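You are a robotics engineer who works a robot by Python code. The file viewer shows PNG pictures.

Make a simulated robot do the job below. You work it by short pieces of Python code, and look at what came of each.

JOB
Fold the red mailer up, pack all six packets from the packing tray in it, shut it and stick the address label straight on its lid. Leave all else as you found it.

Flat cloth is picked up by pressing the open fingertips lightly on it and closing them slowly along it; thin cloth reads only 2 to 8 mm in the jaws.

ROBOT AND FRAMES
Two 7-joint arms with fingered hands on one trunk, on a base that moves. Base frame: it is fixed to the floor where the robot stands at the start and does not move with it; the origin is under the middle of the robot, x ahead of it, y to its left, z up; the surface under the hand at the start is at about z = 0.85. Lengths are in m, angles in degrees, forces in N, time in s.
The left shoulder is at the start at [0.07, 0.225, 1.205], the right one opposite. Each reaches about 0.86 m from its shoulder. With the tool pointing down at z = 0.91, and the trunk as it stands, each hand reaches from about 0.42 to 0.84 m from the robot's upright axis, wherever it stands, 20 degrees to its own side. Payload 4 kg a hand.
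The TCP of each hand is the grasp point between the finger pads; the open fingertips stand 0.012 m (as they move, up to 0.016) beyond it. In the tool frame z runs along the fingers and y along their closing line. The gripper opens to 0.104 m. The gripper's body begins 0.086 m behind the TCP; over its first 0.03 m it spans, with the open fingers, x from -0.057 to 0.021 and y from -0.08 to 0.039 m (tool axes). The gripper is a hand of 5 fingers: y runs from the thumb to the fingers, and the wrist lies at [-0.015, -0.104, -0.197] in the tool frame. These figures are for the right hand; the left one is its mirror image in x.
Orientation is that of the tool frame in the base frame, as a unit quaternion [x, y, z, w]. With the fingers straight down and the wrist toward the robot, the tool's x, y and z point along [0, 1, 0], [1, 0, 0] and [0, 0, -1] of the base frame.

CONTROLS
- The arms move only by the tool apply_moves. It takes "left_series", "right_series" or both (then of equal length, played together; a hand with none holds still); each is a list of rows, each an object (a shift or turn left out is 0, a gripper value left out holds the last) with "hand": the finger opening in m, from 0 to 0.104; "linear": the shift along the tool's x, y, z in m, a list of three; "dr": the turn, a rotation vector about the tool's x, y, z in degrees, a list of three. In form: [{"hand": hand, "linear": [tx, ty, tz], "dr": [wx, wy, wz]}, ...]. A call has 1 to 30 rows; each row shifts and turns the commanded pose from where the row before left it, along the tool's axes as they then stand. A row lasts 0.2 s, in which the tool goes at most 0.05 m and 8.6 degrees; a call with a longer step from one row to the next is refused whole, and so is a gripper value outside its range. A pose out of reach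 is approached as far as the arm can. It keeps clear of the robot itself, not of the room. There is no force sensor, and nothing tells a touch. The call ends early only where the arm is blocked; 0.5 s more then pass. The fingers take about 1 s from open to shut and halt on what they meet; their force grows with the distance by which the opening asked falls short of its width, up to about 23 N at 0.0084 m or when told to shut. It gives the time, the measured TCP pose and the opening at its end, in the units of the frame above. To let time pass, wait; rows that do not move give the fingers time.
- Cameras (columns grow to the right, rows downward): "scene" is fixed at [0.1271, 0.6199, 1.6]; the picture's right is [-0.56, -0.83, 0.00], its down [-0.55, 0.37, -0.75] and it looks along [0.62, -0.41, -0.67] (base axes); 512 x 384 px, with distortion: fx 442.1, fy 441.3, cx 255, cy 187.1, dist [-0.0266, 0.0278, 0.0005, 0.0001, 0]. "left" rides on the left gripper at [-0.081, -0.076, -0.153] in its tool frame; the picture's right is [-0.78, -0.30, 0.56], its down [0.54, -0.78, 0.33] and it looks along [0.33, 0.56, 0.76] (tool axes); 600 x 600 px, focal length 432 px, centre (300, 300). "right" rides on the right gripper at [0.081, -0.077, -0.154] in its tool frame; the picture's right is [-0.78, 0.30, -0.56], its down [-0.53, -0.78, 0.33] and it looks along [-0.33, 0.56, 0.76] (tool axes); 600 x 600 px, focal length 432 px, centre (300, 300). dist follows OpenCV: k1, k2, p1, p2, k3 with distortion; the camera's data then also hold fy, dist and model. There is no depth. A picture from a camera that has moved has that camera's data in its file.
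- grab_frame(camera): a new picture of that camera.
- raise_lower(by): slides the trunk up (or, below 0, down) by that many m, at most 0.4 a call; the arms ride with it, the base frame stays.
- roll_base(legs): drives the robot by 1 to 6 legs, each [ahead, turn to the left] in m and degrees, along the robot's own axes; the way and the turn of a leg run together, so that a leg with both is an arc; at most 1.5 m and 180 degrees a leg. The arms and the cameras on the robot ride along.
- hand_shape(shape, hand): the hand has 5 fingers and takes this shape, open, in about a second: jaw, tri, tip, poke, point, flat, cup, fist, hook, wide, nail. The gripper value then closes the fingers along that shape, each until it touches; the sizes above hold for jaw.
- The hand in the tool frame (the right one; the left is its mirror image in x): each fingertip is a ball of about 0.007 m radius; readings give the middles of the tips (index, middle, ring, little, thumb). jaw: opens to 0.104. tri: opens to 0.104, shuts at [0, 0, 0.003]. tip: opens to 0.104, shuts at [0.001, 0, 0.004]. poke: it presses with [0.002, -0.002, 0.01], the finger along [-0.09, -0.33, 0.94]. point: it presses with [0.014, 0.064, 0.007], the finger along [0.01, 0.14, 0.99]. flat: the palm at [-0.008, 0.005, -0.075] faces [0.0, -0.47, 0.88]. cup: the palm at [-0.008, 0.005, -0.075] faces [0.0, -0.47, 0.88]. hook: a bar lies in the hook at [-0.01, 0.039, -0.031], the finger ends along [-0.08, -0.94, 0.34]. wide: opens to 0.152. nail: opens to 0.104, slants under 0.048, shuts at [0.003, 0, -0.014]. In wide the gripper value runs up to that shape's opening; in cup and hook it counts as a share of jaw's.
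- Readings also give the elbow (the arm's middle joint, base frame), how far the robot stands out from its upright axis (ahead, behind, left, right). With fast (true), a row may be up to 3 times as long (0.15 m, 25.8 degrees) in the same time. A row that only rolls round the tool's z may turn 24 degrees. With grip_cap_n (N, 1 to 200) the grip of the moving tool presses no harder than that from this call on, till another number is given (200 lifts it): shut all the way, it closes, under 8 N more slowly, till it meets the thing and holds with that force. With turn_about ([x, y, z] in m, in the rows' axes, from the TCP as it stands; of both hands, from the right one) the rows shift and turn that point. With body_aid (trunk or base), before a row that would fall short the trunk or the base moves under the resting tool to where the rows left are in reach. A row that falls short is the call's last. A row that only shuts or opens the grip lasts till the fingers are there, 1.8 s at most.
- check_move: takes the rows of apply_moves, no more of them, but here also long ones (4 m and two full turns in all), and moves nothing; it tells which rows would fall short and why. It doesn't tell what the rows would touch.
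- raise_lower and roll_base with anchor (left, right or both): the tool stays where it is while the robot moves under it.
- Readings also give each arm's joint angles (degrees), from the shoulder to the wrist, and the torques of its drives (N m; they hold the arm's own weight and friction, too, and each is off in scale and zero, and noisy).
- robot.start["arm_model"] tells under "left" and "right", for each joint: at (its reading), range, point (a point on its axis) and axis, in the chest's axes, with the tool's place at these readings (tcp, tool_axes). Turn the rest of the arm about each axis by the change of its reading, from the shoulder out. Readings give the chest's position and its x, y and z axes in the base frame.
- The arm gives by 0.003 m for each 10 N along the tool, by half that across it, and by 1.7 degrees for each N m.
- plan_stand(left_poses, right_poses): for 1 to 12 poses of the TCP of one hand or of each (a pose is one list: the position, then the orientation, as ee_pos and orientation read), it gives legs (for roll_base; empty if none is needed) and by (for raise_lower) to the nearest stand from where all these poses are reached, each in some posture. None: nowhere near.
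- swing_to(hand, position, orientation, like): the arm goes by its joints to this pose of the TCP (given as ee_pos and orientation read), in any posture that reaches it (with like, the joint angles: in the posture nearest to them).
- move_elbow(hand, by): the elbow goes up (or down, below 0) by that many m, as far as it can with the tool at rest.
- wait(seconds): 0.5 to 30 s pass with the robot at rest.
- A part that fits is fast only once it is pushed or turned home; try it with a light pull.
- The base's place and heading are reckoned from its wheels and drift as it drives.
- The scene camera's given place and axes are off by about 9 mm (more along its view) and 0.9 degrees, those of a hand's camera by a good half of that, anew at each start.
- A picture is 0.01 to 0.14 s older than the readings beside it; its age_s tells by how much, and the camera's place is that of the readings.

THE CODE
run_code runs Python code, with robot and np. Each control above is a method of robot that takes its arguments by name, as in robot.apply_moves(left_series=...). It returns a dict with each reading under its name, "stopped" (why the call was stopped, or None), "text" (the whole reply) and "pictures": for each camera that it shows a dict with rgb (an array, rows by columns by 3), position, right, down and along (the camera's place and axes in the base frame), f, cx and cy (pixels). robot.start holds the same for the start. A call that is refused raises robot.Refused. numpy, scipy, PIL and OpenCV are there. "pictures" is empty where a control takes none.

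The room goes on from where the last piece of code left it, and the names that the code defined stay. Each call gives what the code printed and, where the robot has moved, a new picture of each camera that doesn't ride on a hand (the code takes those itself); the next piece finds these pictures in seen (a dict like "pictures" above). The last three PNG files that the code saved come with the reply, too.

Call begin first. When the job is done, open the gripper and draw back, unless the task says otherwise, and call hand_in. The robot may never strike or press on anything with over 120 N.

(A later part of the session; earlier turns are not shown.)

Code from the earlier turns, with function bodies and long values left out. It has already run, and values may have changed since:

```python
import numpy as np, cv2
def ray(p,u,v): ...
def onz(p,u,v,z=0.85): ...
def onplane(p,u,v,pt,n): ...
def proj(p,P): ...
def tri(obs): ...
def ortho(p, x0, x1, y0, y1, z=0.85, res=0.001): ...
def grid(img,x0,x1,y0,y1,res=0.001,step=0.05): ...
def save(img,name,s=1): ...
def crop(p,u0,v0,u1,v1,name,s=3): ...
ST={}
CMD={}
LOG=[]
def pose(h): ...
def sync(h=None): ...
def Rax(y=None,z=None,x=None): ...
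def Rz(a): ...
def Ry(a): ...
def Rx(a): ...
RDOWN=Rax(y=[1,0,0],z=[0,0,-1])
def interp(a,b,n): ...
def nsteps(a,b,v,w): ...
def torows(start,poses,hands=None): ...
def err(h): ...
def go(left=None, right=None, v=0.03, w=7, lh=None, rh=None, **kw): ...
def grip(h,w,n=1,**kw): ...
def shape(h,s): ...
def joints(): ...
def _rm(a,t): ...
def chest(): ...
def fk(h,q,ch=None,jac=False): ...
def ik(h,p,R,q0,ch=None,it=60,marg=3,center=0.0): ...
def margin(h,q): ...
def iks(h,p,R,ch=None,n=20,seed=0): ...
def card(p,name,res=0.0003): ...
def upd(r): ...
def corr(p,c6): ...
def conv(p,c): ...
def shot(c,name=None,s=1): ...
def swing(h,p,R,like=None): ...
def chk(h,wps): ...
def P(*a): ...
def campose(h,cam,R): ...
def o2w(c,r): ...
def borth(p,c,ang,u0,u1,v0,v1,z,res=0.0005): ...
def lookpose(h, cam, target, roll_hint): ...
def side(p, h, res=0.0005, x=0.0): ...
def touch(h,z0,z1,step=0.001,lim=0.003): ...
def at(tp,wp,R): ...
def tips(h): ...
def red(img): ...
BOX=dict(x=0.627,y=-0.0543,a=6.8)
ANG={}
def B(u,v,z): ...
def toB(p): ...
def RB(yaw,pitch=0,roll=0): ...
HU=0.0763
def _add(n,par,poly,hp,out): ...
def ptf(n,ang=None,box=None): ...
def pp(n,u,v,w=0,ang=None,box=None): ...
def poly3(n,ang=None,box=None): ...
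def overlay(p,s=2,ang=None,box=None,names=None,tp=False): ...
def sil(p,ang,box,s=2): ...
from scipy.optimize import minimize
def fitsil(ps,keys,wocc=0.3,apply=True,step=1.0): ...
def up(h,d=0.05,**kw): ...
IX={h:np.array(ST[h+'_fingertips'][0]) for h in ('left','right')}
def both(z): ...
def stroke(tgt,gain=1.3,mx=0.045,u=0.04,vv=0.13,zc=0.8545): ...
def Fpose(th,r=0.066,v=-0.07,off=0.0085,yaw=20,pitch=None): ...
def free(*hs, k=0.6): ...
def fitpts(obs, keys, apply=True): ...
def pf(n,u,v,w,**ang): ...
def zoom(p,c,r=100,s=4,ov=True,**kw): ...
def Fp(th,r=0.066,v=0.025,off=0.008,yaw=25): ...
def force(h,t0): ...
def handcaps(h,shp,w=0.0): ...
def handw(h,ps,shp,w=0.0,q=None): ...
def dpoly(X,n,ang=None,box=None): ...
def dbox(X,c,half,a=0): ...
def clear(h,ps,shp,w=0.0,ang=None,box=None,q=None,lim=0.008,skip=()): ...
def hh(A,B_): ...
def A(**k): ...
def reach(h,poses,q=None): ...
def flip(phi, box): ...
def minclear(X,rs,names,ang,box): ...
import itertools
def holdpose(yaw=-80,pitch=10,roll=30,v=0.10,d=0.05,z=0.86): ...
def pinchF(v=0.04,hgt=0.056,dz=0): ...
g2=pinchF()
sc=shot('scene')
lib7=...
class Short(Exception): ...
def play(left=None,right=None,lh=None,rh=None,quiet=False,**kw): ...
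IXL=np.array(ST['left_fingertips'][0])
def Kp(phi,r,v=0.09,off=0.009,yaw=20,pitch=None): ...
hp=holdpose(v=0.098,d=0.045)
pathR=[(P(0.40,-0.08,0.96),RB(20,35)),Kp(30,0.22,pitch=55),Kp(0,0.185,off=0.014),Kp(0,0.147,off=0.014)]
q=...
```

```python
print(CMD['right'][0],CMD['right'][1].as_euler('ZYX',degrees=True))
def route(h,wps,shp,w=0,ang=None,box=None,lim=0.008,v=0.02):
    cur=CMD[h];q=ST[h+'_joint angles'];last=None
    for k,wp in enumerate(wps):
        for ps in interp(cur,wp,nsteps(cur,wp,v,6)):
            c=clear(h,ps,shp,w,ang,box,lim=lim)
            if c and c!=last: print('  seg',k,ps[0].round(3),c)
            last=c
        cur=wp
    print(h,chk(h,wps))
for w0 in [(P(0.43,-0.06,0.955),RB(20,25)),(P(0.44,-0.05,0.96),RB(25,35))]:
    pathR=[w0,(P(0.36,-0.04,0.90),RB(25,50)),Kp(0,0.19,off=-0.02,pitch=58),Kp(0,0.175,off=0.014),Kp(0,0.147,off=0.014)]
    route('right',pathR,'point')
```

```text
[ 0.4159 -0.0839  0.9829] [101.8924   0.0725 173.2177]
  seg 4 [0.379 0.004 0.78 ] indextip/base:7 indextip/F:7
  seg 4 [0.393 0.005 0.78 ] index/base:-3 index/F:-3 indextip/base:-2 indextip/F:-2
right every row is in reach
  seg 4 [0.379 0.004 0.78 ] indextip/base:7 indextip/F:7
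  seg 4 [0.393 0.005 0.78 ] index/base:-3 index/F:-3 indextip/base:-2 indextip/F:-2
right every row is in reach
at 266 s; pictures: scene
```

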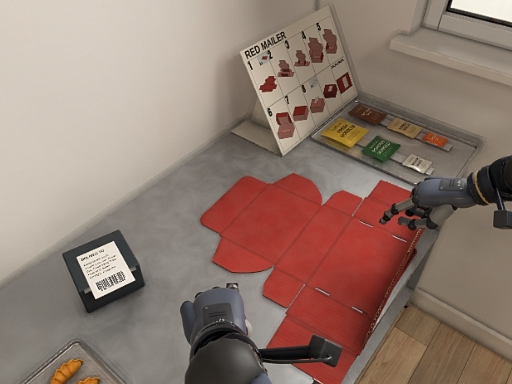

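```python
go(left=[holdpose(v=0.098,d=0.045,z=0.93),holdpose(v=0.098,d=0.045,z=0.868)]);free('left',k=0.8);t0=ST['left_joint torques']
for z in (0.858,0.853,0.849):
    go(left=holdpose(v=0.098,d=0.045,z=z),v=0.004,quiet=True);print(z,err('left')[0],force('left',t0),toB(tips('left')[0]),ST['left_fingertips'][0])
go(right=pathR[:3],v=0.02);free('right',k=0.8)
go(right=Kp(0,0.175,off=0.017),v=0.015);free('right')
go(right=Kp(0,0.147,off=0.017),v=0.01)
joints()
pr=shot('right');pl=shot('left');save(np.hstack([overlay(pl,1),overlay(pr,1)]),'a')
```

```text
left at [0.5939 0.1163 0.857 ] err mm [-0.  -0.  -0.5] deg [0.1 0.2 0.1] w 0.0961
0.858 [-0.0003  0.0011  0.001 ] [-0.6114  1.1608  1.2016] [0.1212 0.0991 0.8588] [-0.0138, 0.0626, 0.0004]
0.853 [-0.0007  0.0015  0.0031] [-0.3871  2.7036  5.2452] [0.1207 0.0979 0.857 ] [-0.0145, 0.0643, 0.0005]
0.849 [0.0008 0.0009 0.0058] [-0.1445  3.2141  9.462 ] [0.1214 0.0971 0.8576] [-0.0157, 0.0644, 0.0]
right at [ 0.3452 -0.0012  0.817 ] err mm [0.5 0.1 0.3] deg [ 0.3 -0.  -0.1] w 0.0
right at [0.364  0.0021 0.7778] err mm [-1.  -0.4  1.2] deg [ 0.2 -0.3 -0. ] w 0.0
right at [0.393  0.005  0.7777] err mm [0.1 0.1 1.1] deg [ 0.1 -0.2 -0. ] w 0.0
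L [54.4, 19.3, -66.1, 35.9, 114.5, -75.5, -65.3] elb [0.381  0.3184 1.1157]
R [-6.3, 18.1, -63.9, 70.7, -132.5, -61.4, 145.7] elb [ 0.0974 -0.3087  0.9757]
at 278 s; pictures: scene, a.png
```

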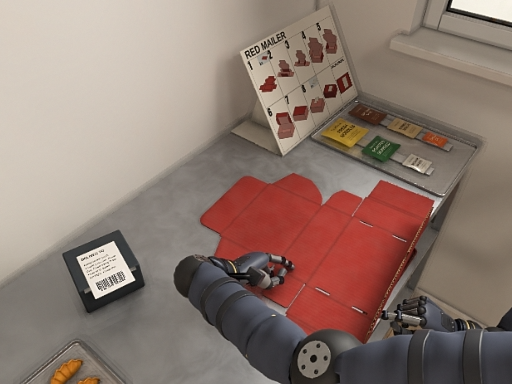

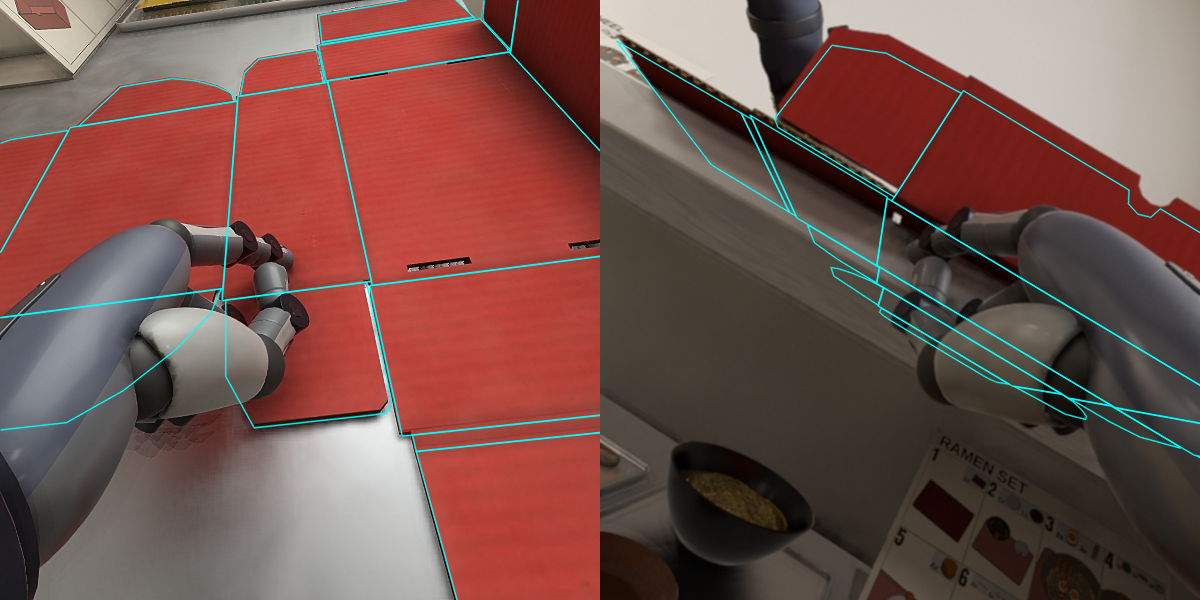

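```python
go(left=holdpose(v=0.098,d=0.045,z=0.847),v=0.004,quiet=True)
KP=[(5,0.145,0.015),(10,0.142,0.014),(20,0.138,0.014),(30,0.135,0.013),(40,0.132,0.012),(50,0.13,0.011),(60,0.125,0.01),(70,0.12,0.009),(80,0.115,0.009),(90,0.11,0.009),(100,0.10,0.009),(110,0.09,0.009),(118,0.08,0.009)]
print(chk('right',[Kp(a,r,off=o) for a,r,o in KP]))
go(right=[Kp(a,r,off=o) for a,r,o in KP[:6]],v=0.01);joints()
pl=shot('left');sc=shot('scene')
save(overlay(pl,1.5,A(K=50),flip(50,BOX)),'a');save(overlay(sc,3,A(K=50),flip(50,BOX))[400:1152,400:1400],'b')
```

```text
every row is in reach
right at [0.4323 0.0017 0.8983] err mm [-0.5 -0.9  1. ] deg [-0.1 -0.2 -0. ] w 0.0961
L [54.4, 19.1, -65.9, 35.4, 114.7, -75.6, -65.7] elb [0.3824 0.3165 1.1154]
R [-24.5, 13.8, -35.3, 114.9, -75.7, -13.6, 73.0] elb [ 0.001  -0.2944  0.9936]
at 283 s; pictures: scene, a.png, b.png
```

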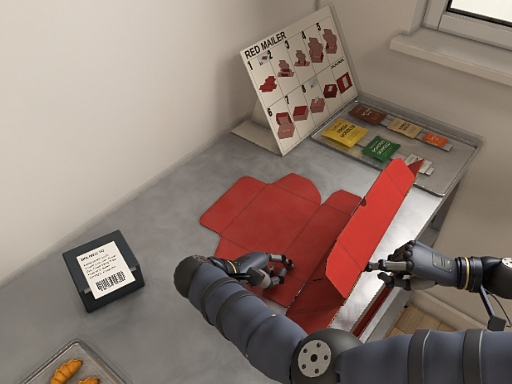

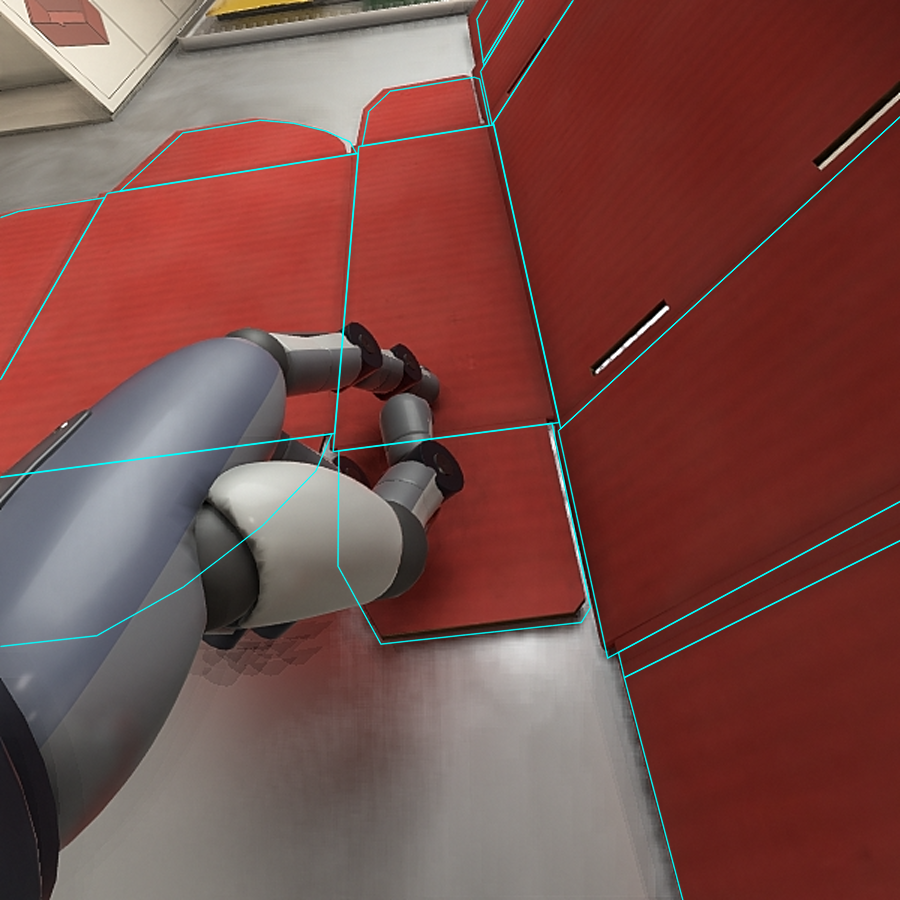

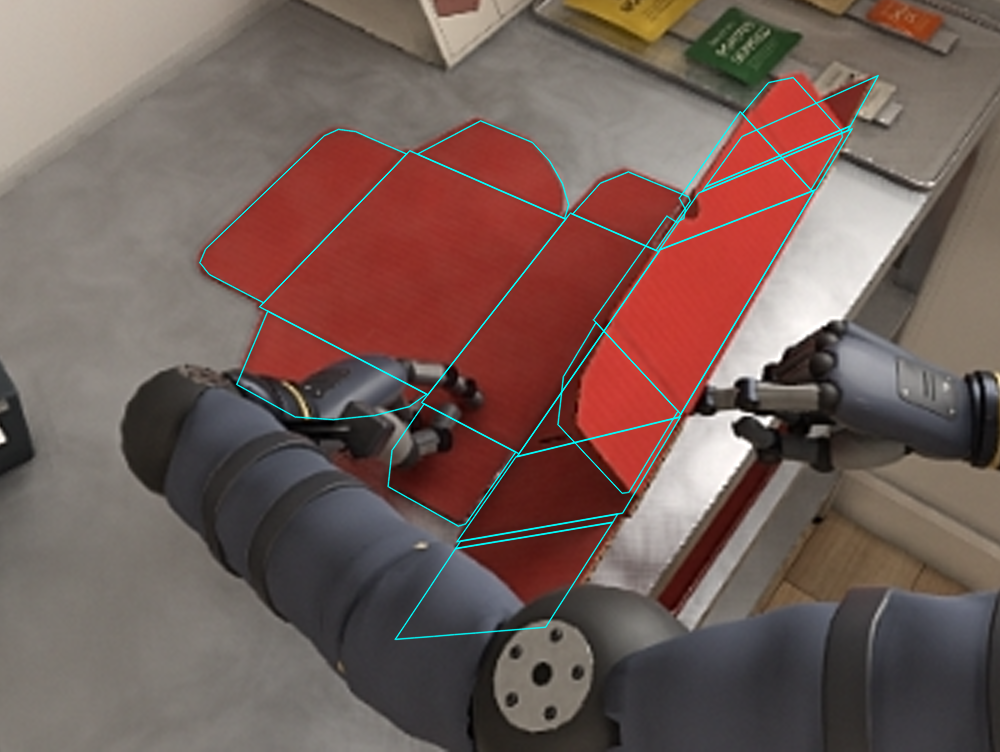

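```python
for a,r,o in KP[6:]: print(a,clear('left',hp,'point',0,A(K=a,F=90),flip(a,BOX),ST['left_joint angles'],lim=0.015,skip=('indextip',)))
go(right=[Kp(a,r,off=o) for a,r,o in KP[6:]],v=0.008);joints()
pl=shot('left');sc=shot('scene');pr=shot('right')
a_=A(K=116,F=90);b_=flip(116,BOX)
save(np.hstack([overlay(pl,1.3,a_,b_),overlay(pr,1.3,a_,b_)]),'a');save(overlay(sc,3,a_,b_)[400:1152,400:1400],'b')
```

```text
60 little/Dl:8 little/table:9 ring/table:9 ring/Dl:10 ring/Kel:11 middle/Kel:11 littletip/table:13
70 little/Dl:8 little/table:9 ring/table:9 ring/Dl:10 ring/Kel:11 middle/Kel:11 littletip/table:13
80 little/Dl:8 little/table:9 ring/table:9 ring/Dl:10 ring/Kel:11 middle/Kel:11 littletip/table:13
90 little/Dl:8 little/table:9 ring/table:9 ring/Dl:10 ring/Kel:11 middle/Kel:11 littletip/table:13
100 cam/Il:5 little/Dl:8 little/table:9 ring/table:9 ring/Dl:10 ring/Kel:11 middle/Kel:11
110 little/Dl:8 little/table:9 ring/table:9 forearm/Il:9 ring/Dl:10 stalk/Il:10 ring/Kel:11
118 forearm/Il:6 cuff/Il:7 little/Dl:8 thumb/Sl:8 stalk/Il:8 little/table:9 ring/table:9
right at [0.5395 0.0062 0.907 ] err mm [0.8 0.2 1.6] deg [ 0.3 -0.2 -0.2] w 0.0
L [54.4, 19.0, -65.9, 35.3, 114.7, -75.5, -65.6] elb [0.3808 0.3185 1.1179]
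R [16.6, 20.5, -50.4, 111.5, -3.7, -57.8, 36.6] elb [ 0.2215 -0.3244  0.9959]
at 287 s; pictures: scene, a.png, b.png
```

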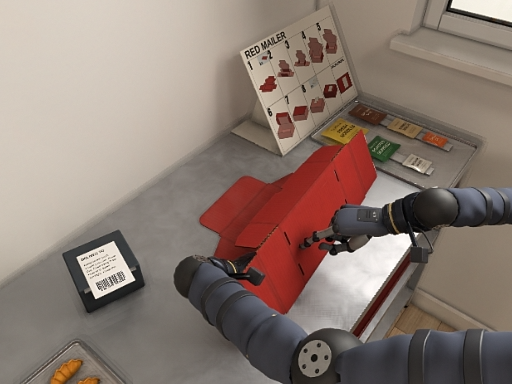

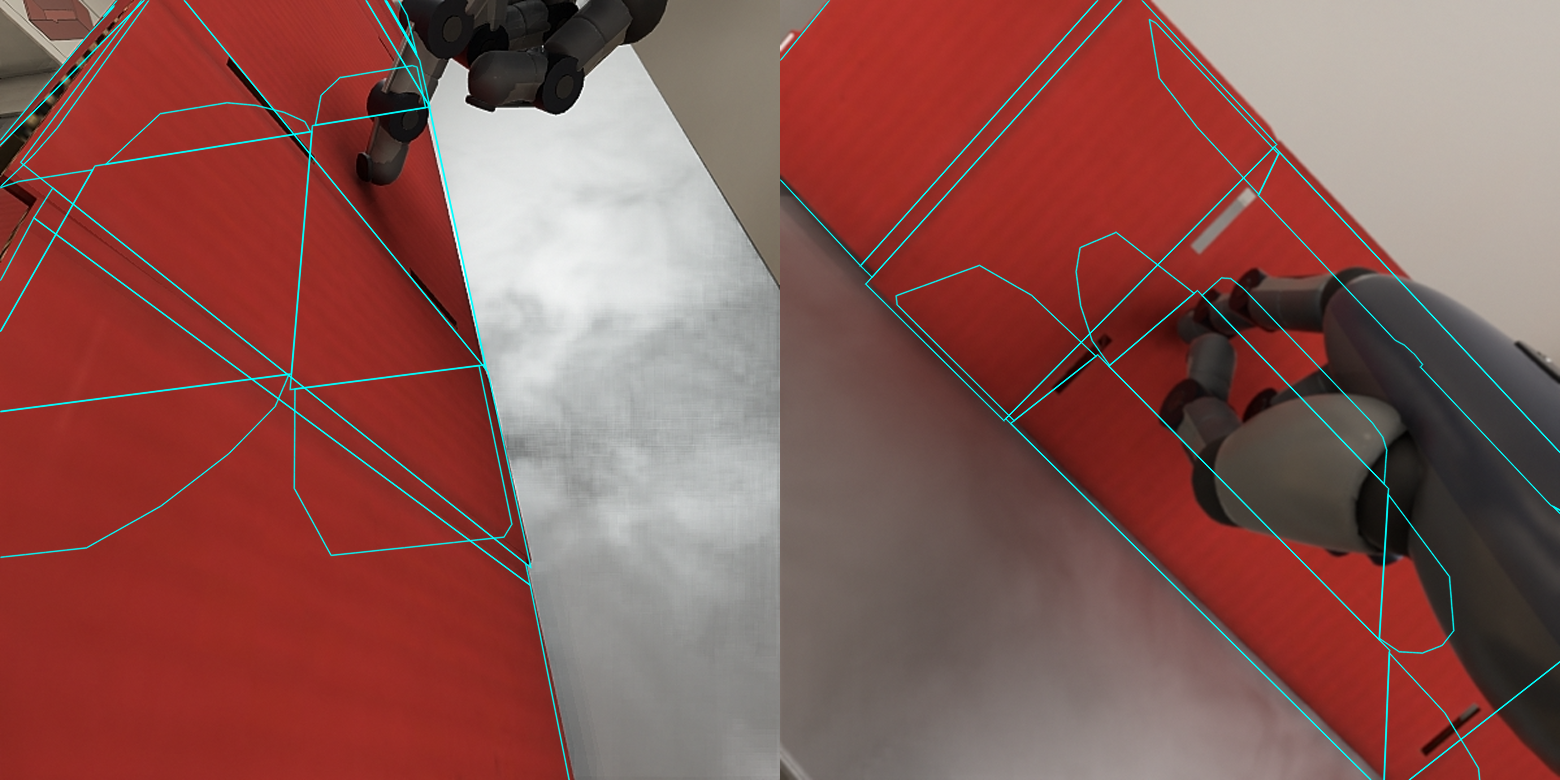

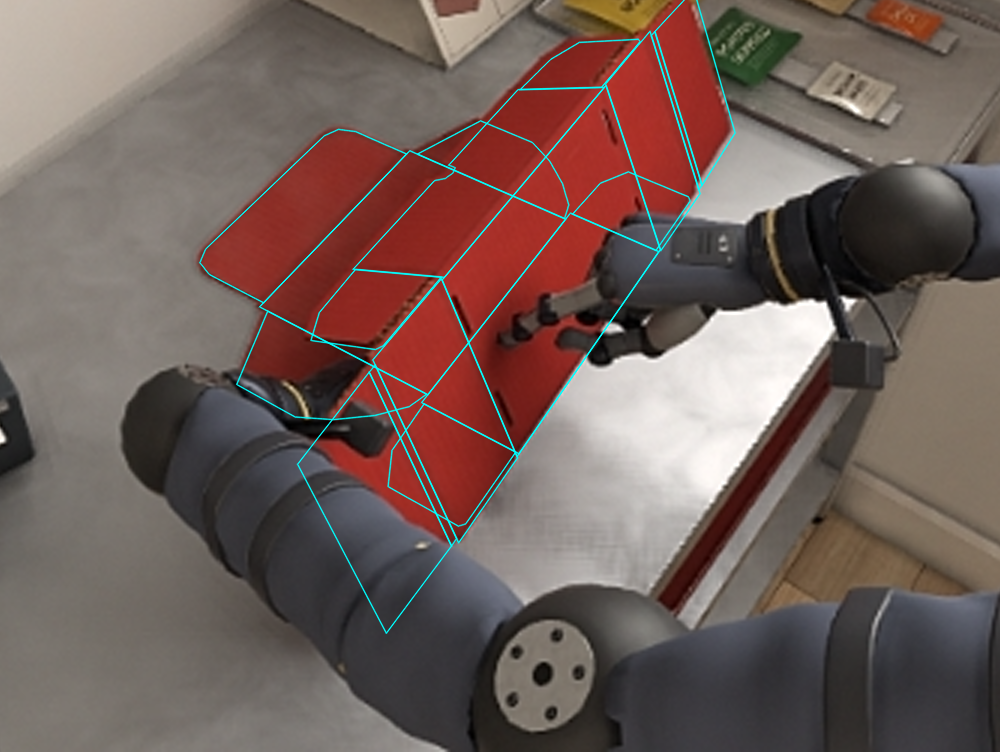

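```python
go(right=[Kp(a,0.08) for a in (105,90,75,62)],v=0.008)
sc=shot('scene');pr=shot('right')
res_=[]
ch=(ST['chest position']+P(0,0,-0.07),np.array(ST['chest axes']).T)
for shp,yaw,pitch,roll,v,d in itertools.product(('point','jaw'),(-50,-65,-80,-95),(0,10,20),(0,15,30),(0.06,0.09),(0.075,0.10,0.19,0.22,0.25)):
    if shp=='jaw' and (d<0.15 or pitch>0): continue
    R=Rz(BOX['a'])*Ry(roll)*Rz(yaw)*Ry(-pitch)*RDOWN
    ps=at(IXL if shp=='point' else P(0,0,0.003),B(HU+d,v,0.86),R);X,rs,ns=handw('left',ps,shp,0.03)
    low=(X[:,2]-rs).min()-0.8525
    if low<-0.003 and shp=='point': continue
    cl=[minclear(X,rs,['base','F','Fel','Sl','Il','disp'],A(K=ph,F=90),flip(ph,BOX)) for ph in (80,95,110,125,138)]
    if min(cl)<0: continue
    q,e,_=ik('left',ps[0],R,ST['left_joint angles'],ch,center=0.2)
    if e<0.001: res_.append((min(cl),shp,yaw,pitch,roll,v,d,np.round(np.array(cl)*1000),q.round(0)))
for r in sorted(res_,key=lambda x:-x[0])[:12]: print(r[1:])
a_=A(K=76,F=90);b_=flip(76,BOX)
save(overlay(sc,3,a_,b_)[300:1052,400:1400],'b')
```

```text
right at [0.4745 0.004  0.8749] err mm [-1.1 -1.  -0.1] deg [ 0.2 -0.  -0.2] w 0.0961
('point', -50, 10, 15, 0.09, 0.25, array([59., 30., 36., 42., 38.]), array([ 71.,   4., -57.,   9.,  93., -58., -52.]))
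('point', -50, 0, 15, 0.09, 0.22, array([59., 42., 55., 29., 24.]), array([ 72.,   8., -66.,  23.,  89., -65., -36.]))
('point', -50, 0, 15, 0.06, 0.22, array([55., 41., 55., 26., 23.]), array([ 73.,   2., -66.,  16.,  89., -64., -37.]))
('point', -50, 20, 30, 0.09, 0.22, array([57., 33., 38., 28., 14.]), array([ 65.,  12., -56.,  26.,  95., -62., -38.]))
('point', -50, 20, 30, 0.06, 0.22, array([51., 27., 38., 26., 13.]), array([ 66.,   9., -57.,  23.,  95., -60., -37.]))
('point', -50, 10, 15, 0.09, 0.22, array([31., 13., 25., 20., 11.]), array([ 64.,  18., -64.,  41.,  90., -55., -32.]))
('point', -50, 10, 15, 0.06, 0.22, array([28., 12., 25., 19., 11.]), array([ 65.,  14., -65.,  39.,  89., -54., -30.]))
('point', -65, 0, 0, 0.09, 0.22, array([33.,  7., 15., 20., 18.]), array([ 67.,  14., -62.,  33.,  90., -58., -55.]))
('jaw', -50, 0, 0, 0.09, 0.22, array([27.,  5., 20., 26., 18.]), array([ 69.,   8., -70.,  33.,  82., -48., -29.]))
('jaw', -50, 0, 0, 0.06, 0.22, array([27.,  5., 20., 26., 18.]), array([ 70.,   2., -70.,  27.,  82., -47., -30.]))
('point', -80, 0, 0, 0.09, 0.19, array([47., 22., 28., 17.,  5.]), array([ 70.,   8., -58.,  20.,  93., -68., -77.]))
('point', -50, 0, 0, 0.09, 0.25, array([32.,  5., 18., 22., 31.]), array([ 67.,  15., -68.,  39.,  83., -49., -32.]))
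at 290 s; pictures: scene, b.png
```

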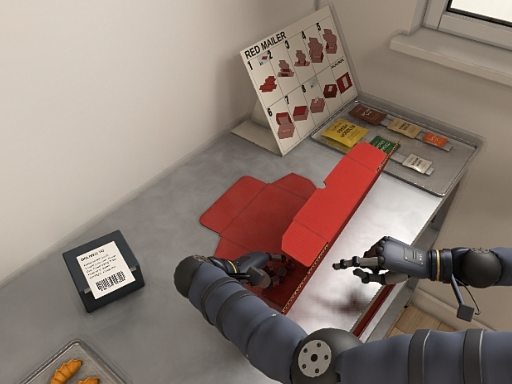

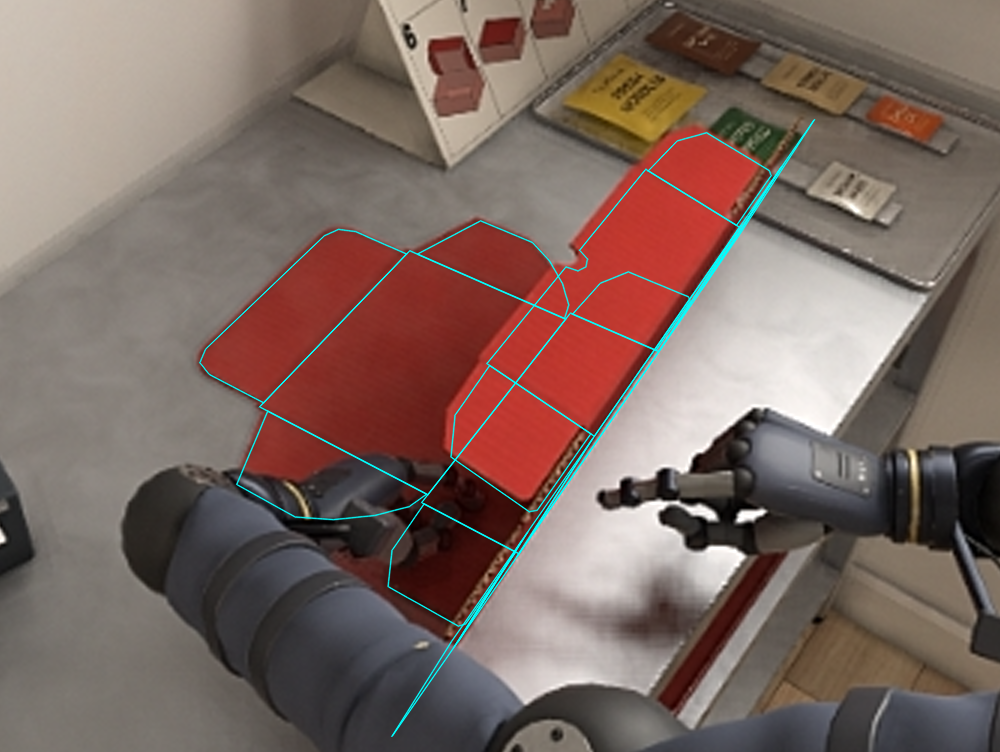

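```python
ANG['F']=90
res_=[]
for yaw,pitch,roll,v,d in itertools.product((-70,-80,-90),(10,16,22),(15,22,30),(0.098,),(0.058,0.066)):
    ps=holdpose(yaw,pitch,roll,v,d);X,rs,ns=handw('left',ps,'point')
    low=(X[:,2]-rs).min()-0.8525
    if low<-0.001: continue
    q,e,_=ik('left',*ps,ST['left_joint angles'],center=0.2)
    X,rs,ns=handw('left',ps,'point',0,q)
    cl=[minclear(X,rs,['base','F','Fel','Sl','Il','disp'],A(K=ph),flip(ph,BOX)) for ph in (80,90,100,110,120,130)]
    if e<0.001: res_.append((min(cl),yaw,pitch,roll,v,d,np.round(np.array(cl)*1000),q.round(0),clear('left',ps,'point',0,A(K=130),flip(130,BOX),q,lim=0.003)))
for r in sorted(res_,key=lambda x:-x[0])[:8]: print(r[1:])
```

```text
(-80, 10, 30, 0.098, 0.066, array([39., 28., 11., 12.,  4., -5.]), array([ 57.,  11., -53.,  22., 101., -82., -69.]), 'palm/Fel:-5 cuff/Il:0 palm/Il:0 indextip/K:2')
(-80, 16, 30, 0.098, 0.066, array([31., 13., -7.,  1.,  1., -8.]), array([ 53.,  14., -49.,  26., 103., -80., -70.]), 'cuff/Il:-8 palm/Il:1 little/Dl:1 indextip/K:2 ring/Dl:3')
(-80, 10, 30, 0.098, 0.058, array([37., 22.,  7., 13.,  8., -8.]), array([ 54.,  15., -54.,  30., 102., -80., -65.]), 'cuff/Il:-8 palm/Il:-6 palm/Pl:-3 palm/Sl:-2 palm/Fel:-2 thumb/Sl:-1 thumb/Pl:-1')
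(-90, 22, 15, 0.098, 0.066, array([ 20.,   2., -10.,   0.,   4.,  -4.]), array([ 52.,  11., -41.,  19., 103., -81., -95.]), 'cuff/Il:-4 stalk/Il:2 indextip/K:3 palm/Fel:3 ring/table:3')
(-90, 22, 15, 0.098, 0.058, array([ 13.,  -4.,  -8.,   4.,   3., -10.]), array([ 49.,  15., -42.,  27., 104., -79., -91.]), 'cuff/Il:-10 palm/Sl:-1 palm/Pl:0 palm/Il:1 stalk/Il:2 indextip/K:3 index/Sl:3')
(-90, 10, 22, 0.098, 0.058, array([ 39.,  19.,  -2.,  -2.,   5., -10.]), array([ 59.,   7., -51.,  12., 100., -84., -87.]), 'palm/Fel:-10 cuff/Il:1 palm/Il:2 indextip/K:2 palm/Pl:2 palm/Sl:2')
(-90, 10, 15, 0.098, 0.058, array([ 26.,   1., -13.,   2.,   2., -12.]), array([ 52.,  17., -54.,  36., 101., -77., -79.]), 'palm/Fel:-12 cuff/Il:-11 palm/Il:-10 palm/Pl:-9 palm/Sl:-9 thumb/Pl:-3 thumb/Sl:-3')
(-80, 10, 22, 0.098, 0.066, array([ 30.,   8.,   0.,  11.,   4., -13.]), array([ 51.,  20., -55.,  41., 101., -73., -65.]), 'palm/Il:-13 cuff/Il:-13 palm/Pl:-9 palm/Fel:-9 palm/Sl:-8 thumb/Sl:-5 thumb/Pl:-5')
at 290 s; pictures: none, as the robot has not moved
```

```python
go(left=[holdpose(v=0.098,d=0.045,z=0.864),holdpose(v=0.098,d=0.064,z=0.864)],v=0.006);free('left')
go(left=holdpose(v=0.098,d=0.064,z=0.847),v=0.005)
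go(right=[Kp(a,r) for a,r in ((75,0.085),(90,0.085),(100,0.08),(110,0.078),(120,0.075),(130,0.072))],v=0.007)
sc=shot('scene');pr=shot('right')
a_=A(K=128);b_=flip(128,BOX);s1=overlay(sc,3,a_,b_)[300:1052,500:1300]
go(right=[Kp(a,0.075) for a in (120,105,90,75)],v=0.008)
sc=shot('scene');pr=shot('right');pl=shot('left')
a_=A(K=90);b_=flip(90,BOX)
save(np.hstack([s1,overlay(sc,3,a_,b_)[300:1052,500:1300]]),'a');save(np.hstack([overlay(pl,1.3,a_,b_),overlay(pr,1.3,a_,b_)]),'b')
```

```text
left at [0.6115 0.1172 0.8547] err mm [-1.3 -0.8  1.2] deg [0.1 0.1 0.1] w 0.0962
left at [0.6136 0.1177 0.8427] err mm [ 0.8 -0.2  6.2] deg [-1.6 -0.2  0.2] w 0.0001
right at [0.5448 0.0043 0.8982] err mm [-2.2 -1.9  1.2] deg [ 0.5 -0.3  0.1] w 0.0961
right at [0.4893 0.0026 0.8842] err mm [-0.3 -2.4  1.1] deg [ 0.1 -0.1 -0. ] w 0.0961
at 299 s; pictures: scene, a.png, b.png
```

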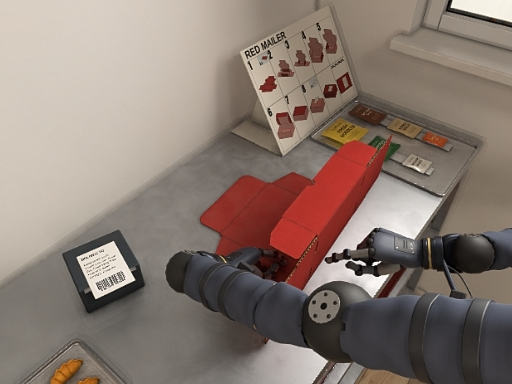

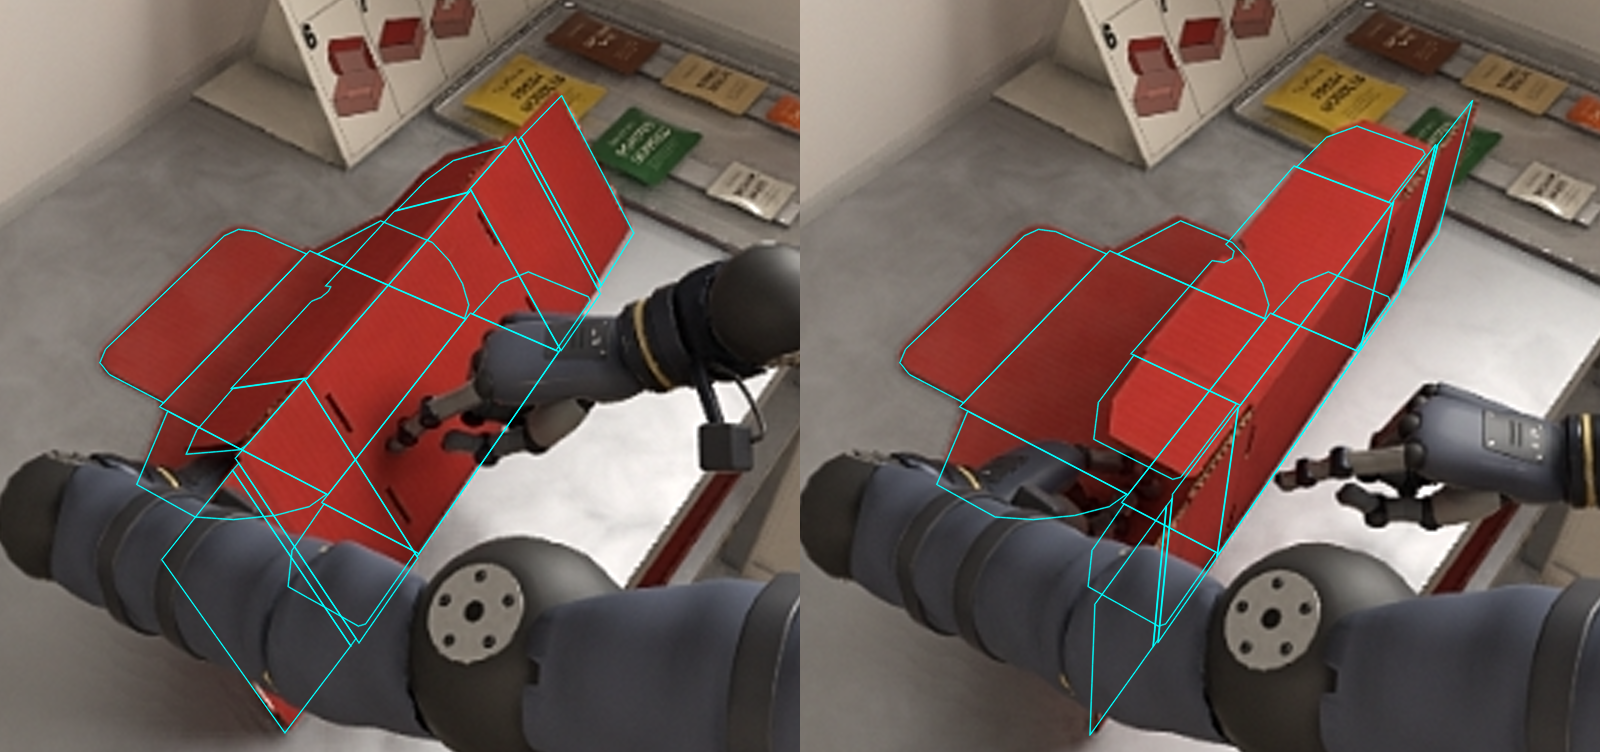

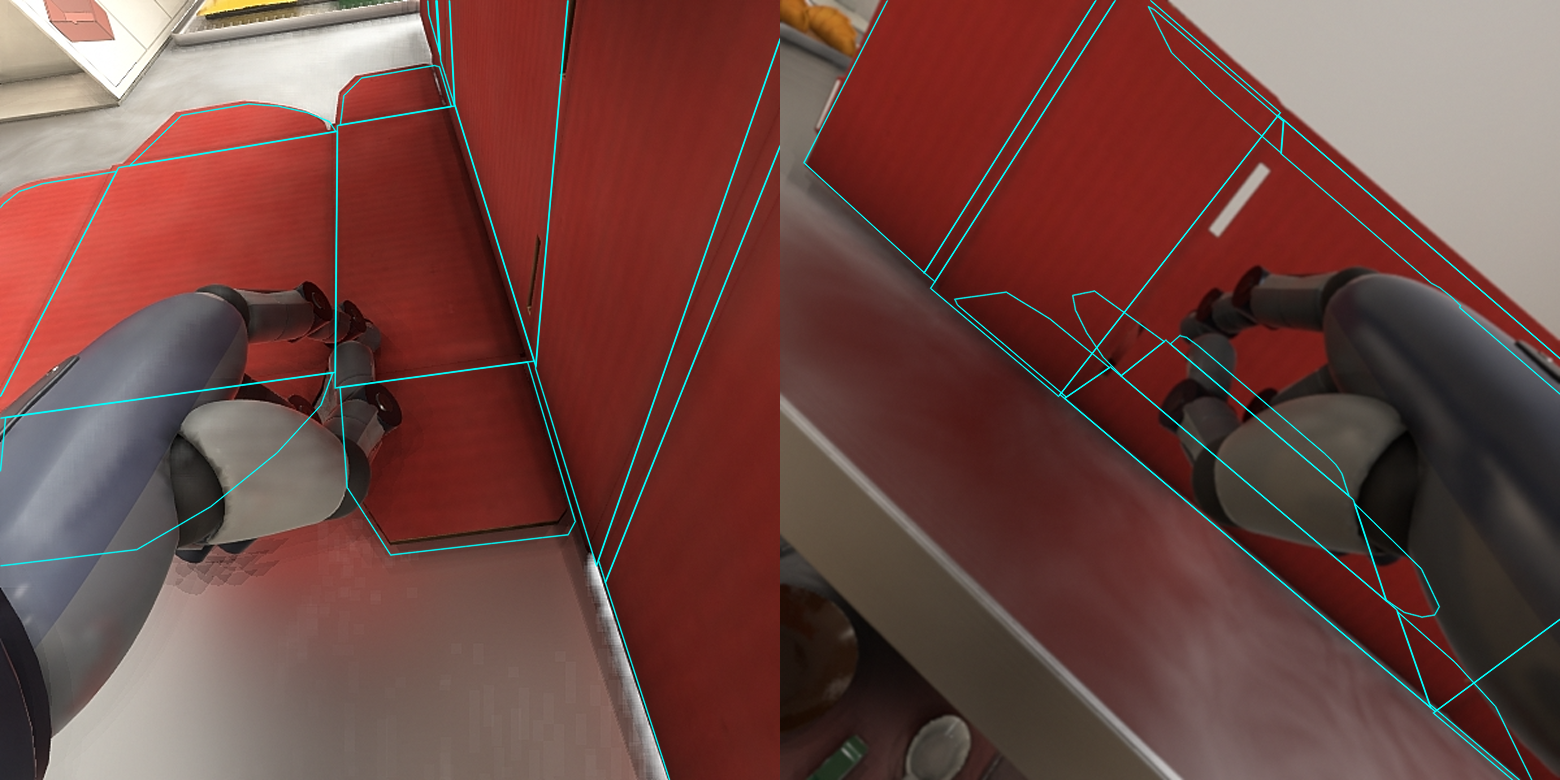

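```python
a_=A(K=89);b_=flip(89,BOX)
wp=[holdpose(v=0.098,d=0.064,z=0.867),holdpose(v=0.20,d=0.075,z=0.885),holdpose(v=0.24,d=0.06,z=1.05,roll=10,yaw=-60),(P(0.52,0.36,1.12),Rz(-40)*Ry(-15)*RDOWN)]
route('left',wp,'point',0,a_,b_)
```

```text
left every row is in reach
at 299 s; pictures: scene
```

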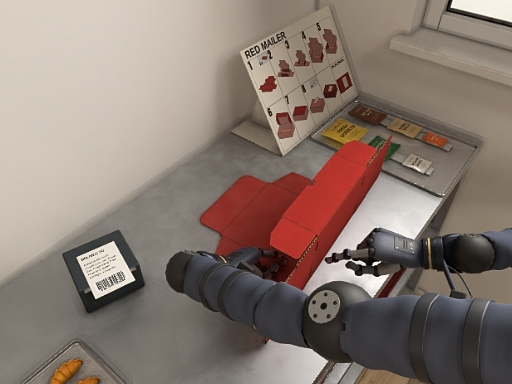

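```python
go(left=wp[:1],v=0.006);free('left');go(left=wp[1:],v=0.025);free('left')
p,r=CMD['right'];go(right=(p+P(-0.02,-0.02,0.03),r))
pl=shot('left');sc=shot('scene')
save(overlay(pl,1.5,a_,b_),'a');save(overlay(sc,3,a_,b_)[300:1152,400:1400],'b')
```

```text
left at [0.6127 0.1195 0.8562] err mm [-0.2  1.6 -0.3] deg [-0.1 -0.1 -0.2] w 0.096
left at [0.5215 0.3585 1.1206] err mm [ 1.5 -1.5  0.6] deg [0.2 0.  0.1] w 0.096
right at [ 0.4712 -0.0163  0.9137] err mm [ 1.5 -1.2  0.6] deg [ 0.  -0.  -0.1] w 0.0961
at 306 s; pictures: scene, a.png, b.png
```

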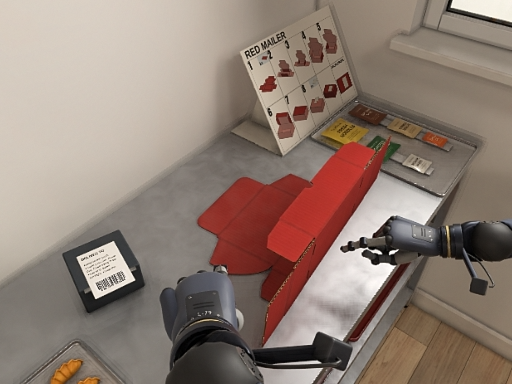

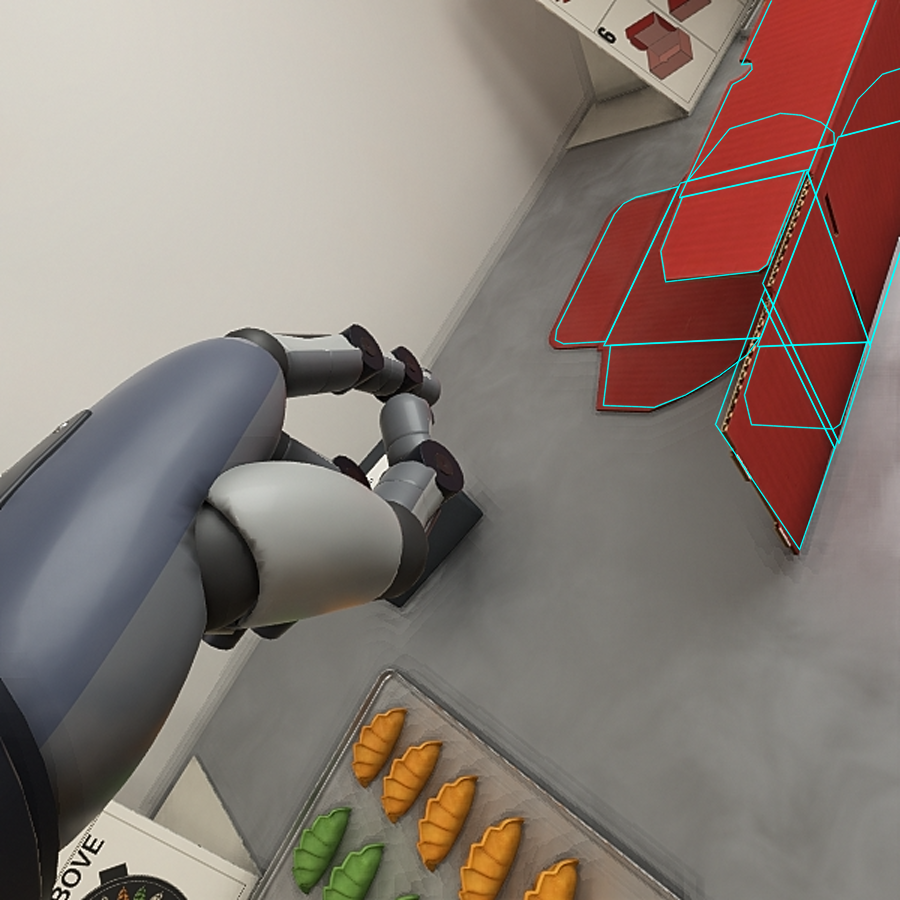

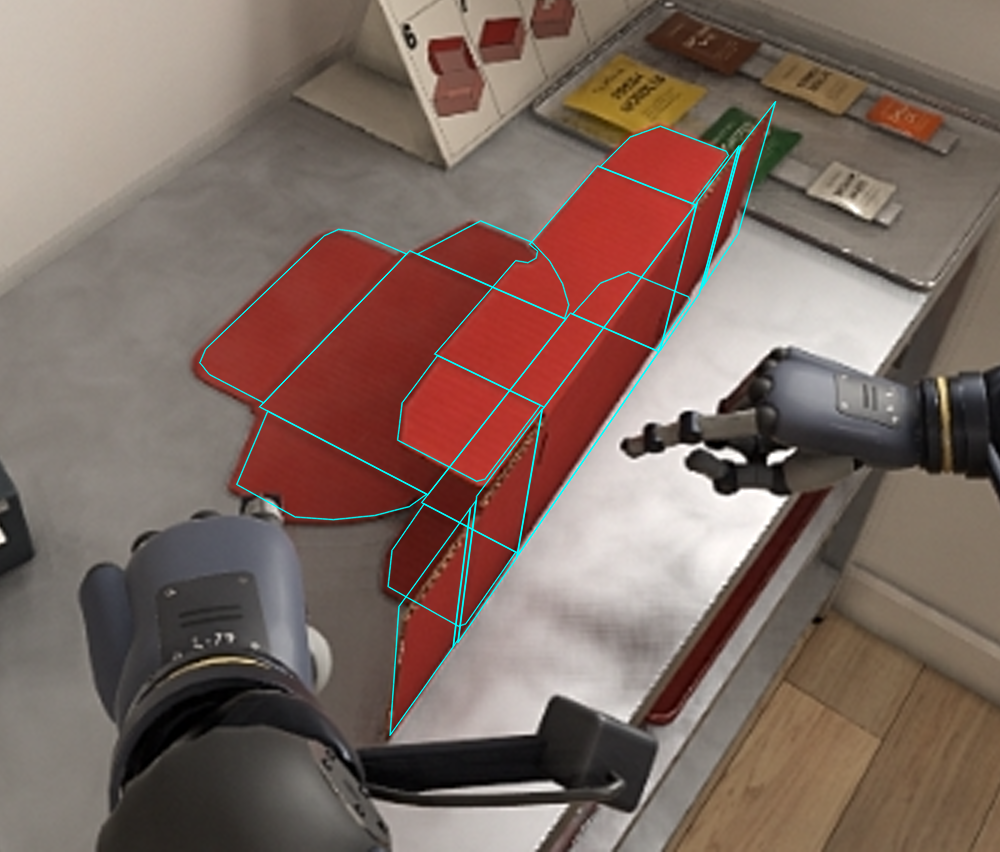

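```python
old=dict(BOX)
def fitflip(ps,phi):
    def f(x):
        b=dict(BOX);b.update(x=BOX['x']+x[0]*0.002,y=BOX['y']+x[1]*0.002,a=BOX['a']+x[2]);ph=phi+2*x[3];c=0
        for p in ps:
            r=np.clip((red(p['rgb'])-0.08)/0.16,0,1)*(p['rgb'][...,1]<0.62*p['rgb'][...,0].astype(float)+60);d=sil(p,A(K=ph),flip(ph,b))-r;c+=np.sum(np.where(d>0,0.3*d*d,d*d))
        return c
    o=minimize(f,np.zeros(4),method='Nelder-Mead',options=dict(initial_simplex=np.vstack([np.zeros(4),np.eye(4)]),xatol=0.03,fatol=0.5));x=o.x
    BOX.update(x=BOX['x']+x[0]*0.002,y=BOX['y']+x[1]*0.002,a=BOX['a']+x[2]);print(BOX,phi+2*x[3]);return phi+2*x[3]
PH=fitflip([sc,pl],88)
def cup(phi,lift=0.0,v=0.033):
    b=flip(phi,BOX);t=(PH-phi)/PH
    R=Rz(BOX['a']+15*t*t)*Ry(-(PH-phi)*0.8)*RDOWN
    w=0.079
    th=pp('base',-HU+0.014,v,-0.0085,None,b)+P(0,0,lift)
    return at(P(0,-w/2-0.007,0.003),th,R)
shape('right','jaw')
pre=[(P(0.47,-0.03,1.04),RB(0,20)),cup(PH,0.06),cup(PH)]
route('right',pre,'jaw',0.104,A(K=PH),flip(PH,BOX),lim=0.004)
arc=[cup(p) for p in np.linspace(PH,12,9)]
for ph,ps in zip(np.linspace(PH,12,9),arc): print(round(ph),ps[0],clear('right',ps,'jaw',0.079,A(K=PH),flip(ph,BOX),lim=0.003))
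print(chk('right',pre+arc+[(arc[-1][0]+P(-0.04,0,0),arc[-1][1])]))
```

```text
{'x': np.float64(0.4941664429382474), 'y': np.float64(-0.051314797196807385), 'a': np.float64(5.745162832610086)} 87.61190683951492
  seg 2 [ 0.599 -0.008  0.992] thumb/base:3 thumb/F:3
right every row is in reach
88 [ 0.5989 -0.0076  0.9923] thumb/base:-2 thumb/F:-2 thumbtip/base:-2 thumbtip/F:-2 littletip/F:1 index/F:2
78 [ 0.5757 -0.0098  0.9942] thumb/base:-3 thumb/F:-3 thumbtip/base:-3 thumbtip/F:-3 index/F:3 littletip/F:3
69 [ 0.5527 -0.0117  0.9923] thumb/F:-3 thumb/base:-3 thumbtip/F:-3 thumbtip/base:-3 index/F:3
59 [ 0.5304 -0.0134  0.9867] thumb/F:-4 thumb/base:-4 thumbtip/base:-4 thumbtip/F:-4
50 [ 0.5096 -0.0147  0.9776] thumbtip/F:-4 thumbtip/base:-4 thumb/F:-4 thumb/base:-4
40 [ 0.4906 -0.0158  0.9653] thumbtip/F:-5 thumbtip/base:-5 thumb/base:-5 thumb/F:-5
31 [ 0.474  -0.0168  0.9503] thumbtip/F:-5 thumbtip/base:-5 thumb/base:-5 thumb/F:-5
21 [ 0.4602 -0.0177  0.9329] thumbtip/F:-6 thumbtip/base:-6 thumb/F:-5 thumb/base:-5
12 [ 0.4495 -0.0187  0.9136] thumbtip/base:-6 thumbtip/F:-6 thumb/base:-6 thumb/F:-6
every row is in reach
at 307 s; pictures: scene
```

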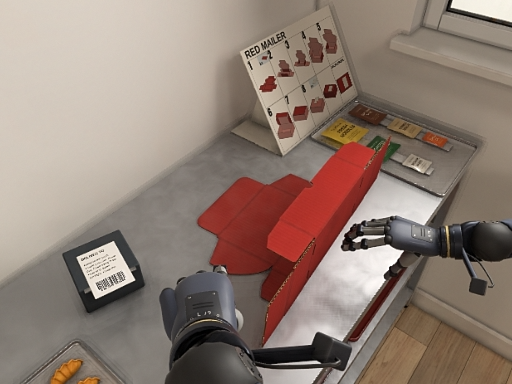

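```python
def cup(phi,lift=0.0,v=0.033):
    b=flip(phi,BOX);t=(PH-phi)/PH
    R=Rz(BOX['a']+12*t*t)*Ry(-(PH-phi)*0.86)*RDOWN
    th=pp('base',-HU+0.014,v,-0.0105,None,b)+P(0,0,lift)
    return at(P(0,-0.0395-0.007,0.003),th,R)
go(right=[pre[0],cup(PH,0.06)]);free('right');go(right=cup(PH),v=0.012)
grip('right',0.0,grip_cap_n=4);print(ST['right_fingertips'])
go(right=[cup(p,-0.001) for p in (80,70,60)],v=0.008,w=3)
pl=shot('left');sc=shot('scene');a_=A(K=PH);b_=flip(60,BOX)
save(np.hstack([overlay(pl,1.42,a_,b_)[:852,300:],overlay(sc,3,a_,b_)[200:1052,400:1400]]) if False else overlay(sc,3,a_,b_)[200:1052,400:1400],'a')
```

```text
right at [ 0.5978 -0.0096  1.052 ] err mm [ 1.  -1.8 -0.2] deg [ 0.3 -0.  -0.2] w 0.102
right at [ 0.597  -0.0099  0.9923] err mm [ 0.1 -2.1  0.1] deg [-0.  -0.2 -0.2] w 0.102
right width 0.0769 None
[[0.0071, 0.037, 0.004], [-0.0111, 0.0422, 0.0038], [-0.0265, 0.0434, 0.0002], [-0.0427, 0.0428, -0.0128], [0.0002, -0.0524, 0.0032]]
right at [ 0.5304 -0.0148  0.9871] err mm [ 0.5 -1.1  0.6] deg [ 0.  -0.2 -0.1] w 0.0651
at 315 s; pictures: scene, a.png
```

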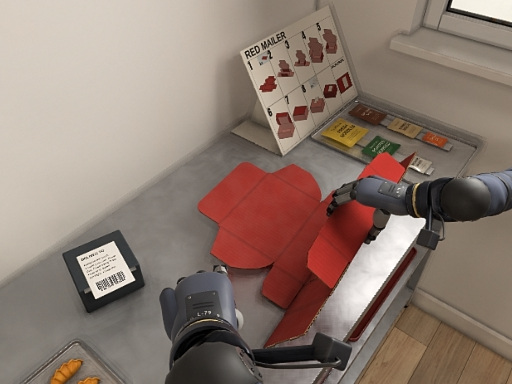

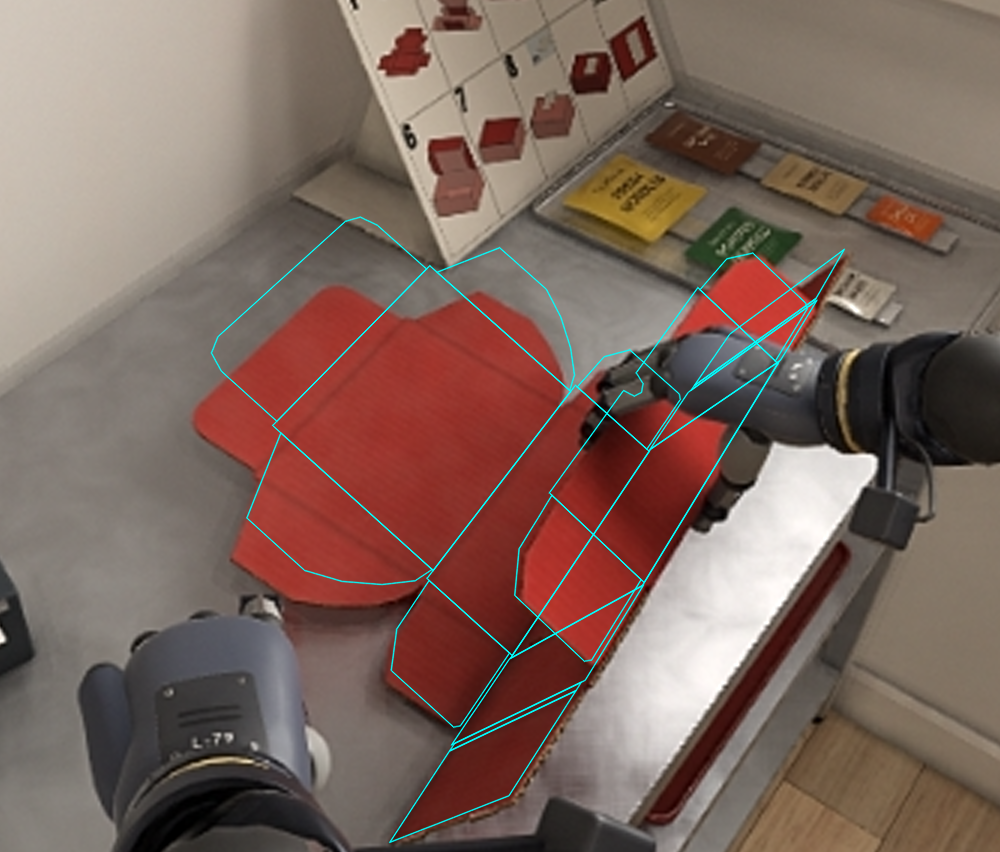

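```python
go(right=[cup(p,-0.001) for p in (50,40,30,20,12)],v=0.008,w=3);print(ST['right_fingertips'])
pl=shot('left');sc=shot('scene');a_=A(K=PH);b_=flip(12,BOX)
save(overlay(sc,3,a_,b_)[300:1152,400:1400],'a');save(overlay(pl,1.3,a_,b_),'b')
```

```text
right at [ 0.4465 -0.0208  0.913 ] err mm [ 0.4 -0.4  0.8] deg [-0.1  0.2 -0.5] w 0.0651
[[0.0057, 0.0338, 0.0042], [-0.0112, 0.0231, 0.0037], [-0.0275, 0.0243, -0.0001], [-0.0436, 0.0441, -0.0131], [0.0001, -0.0495, 0.0033]]
at 319 s; pictures: scene, a.png, b.png
```

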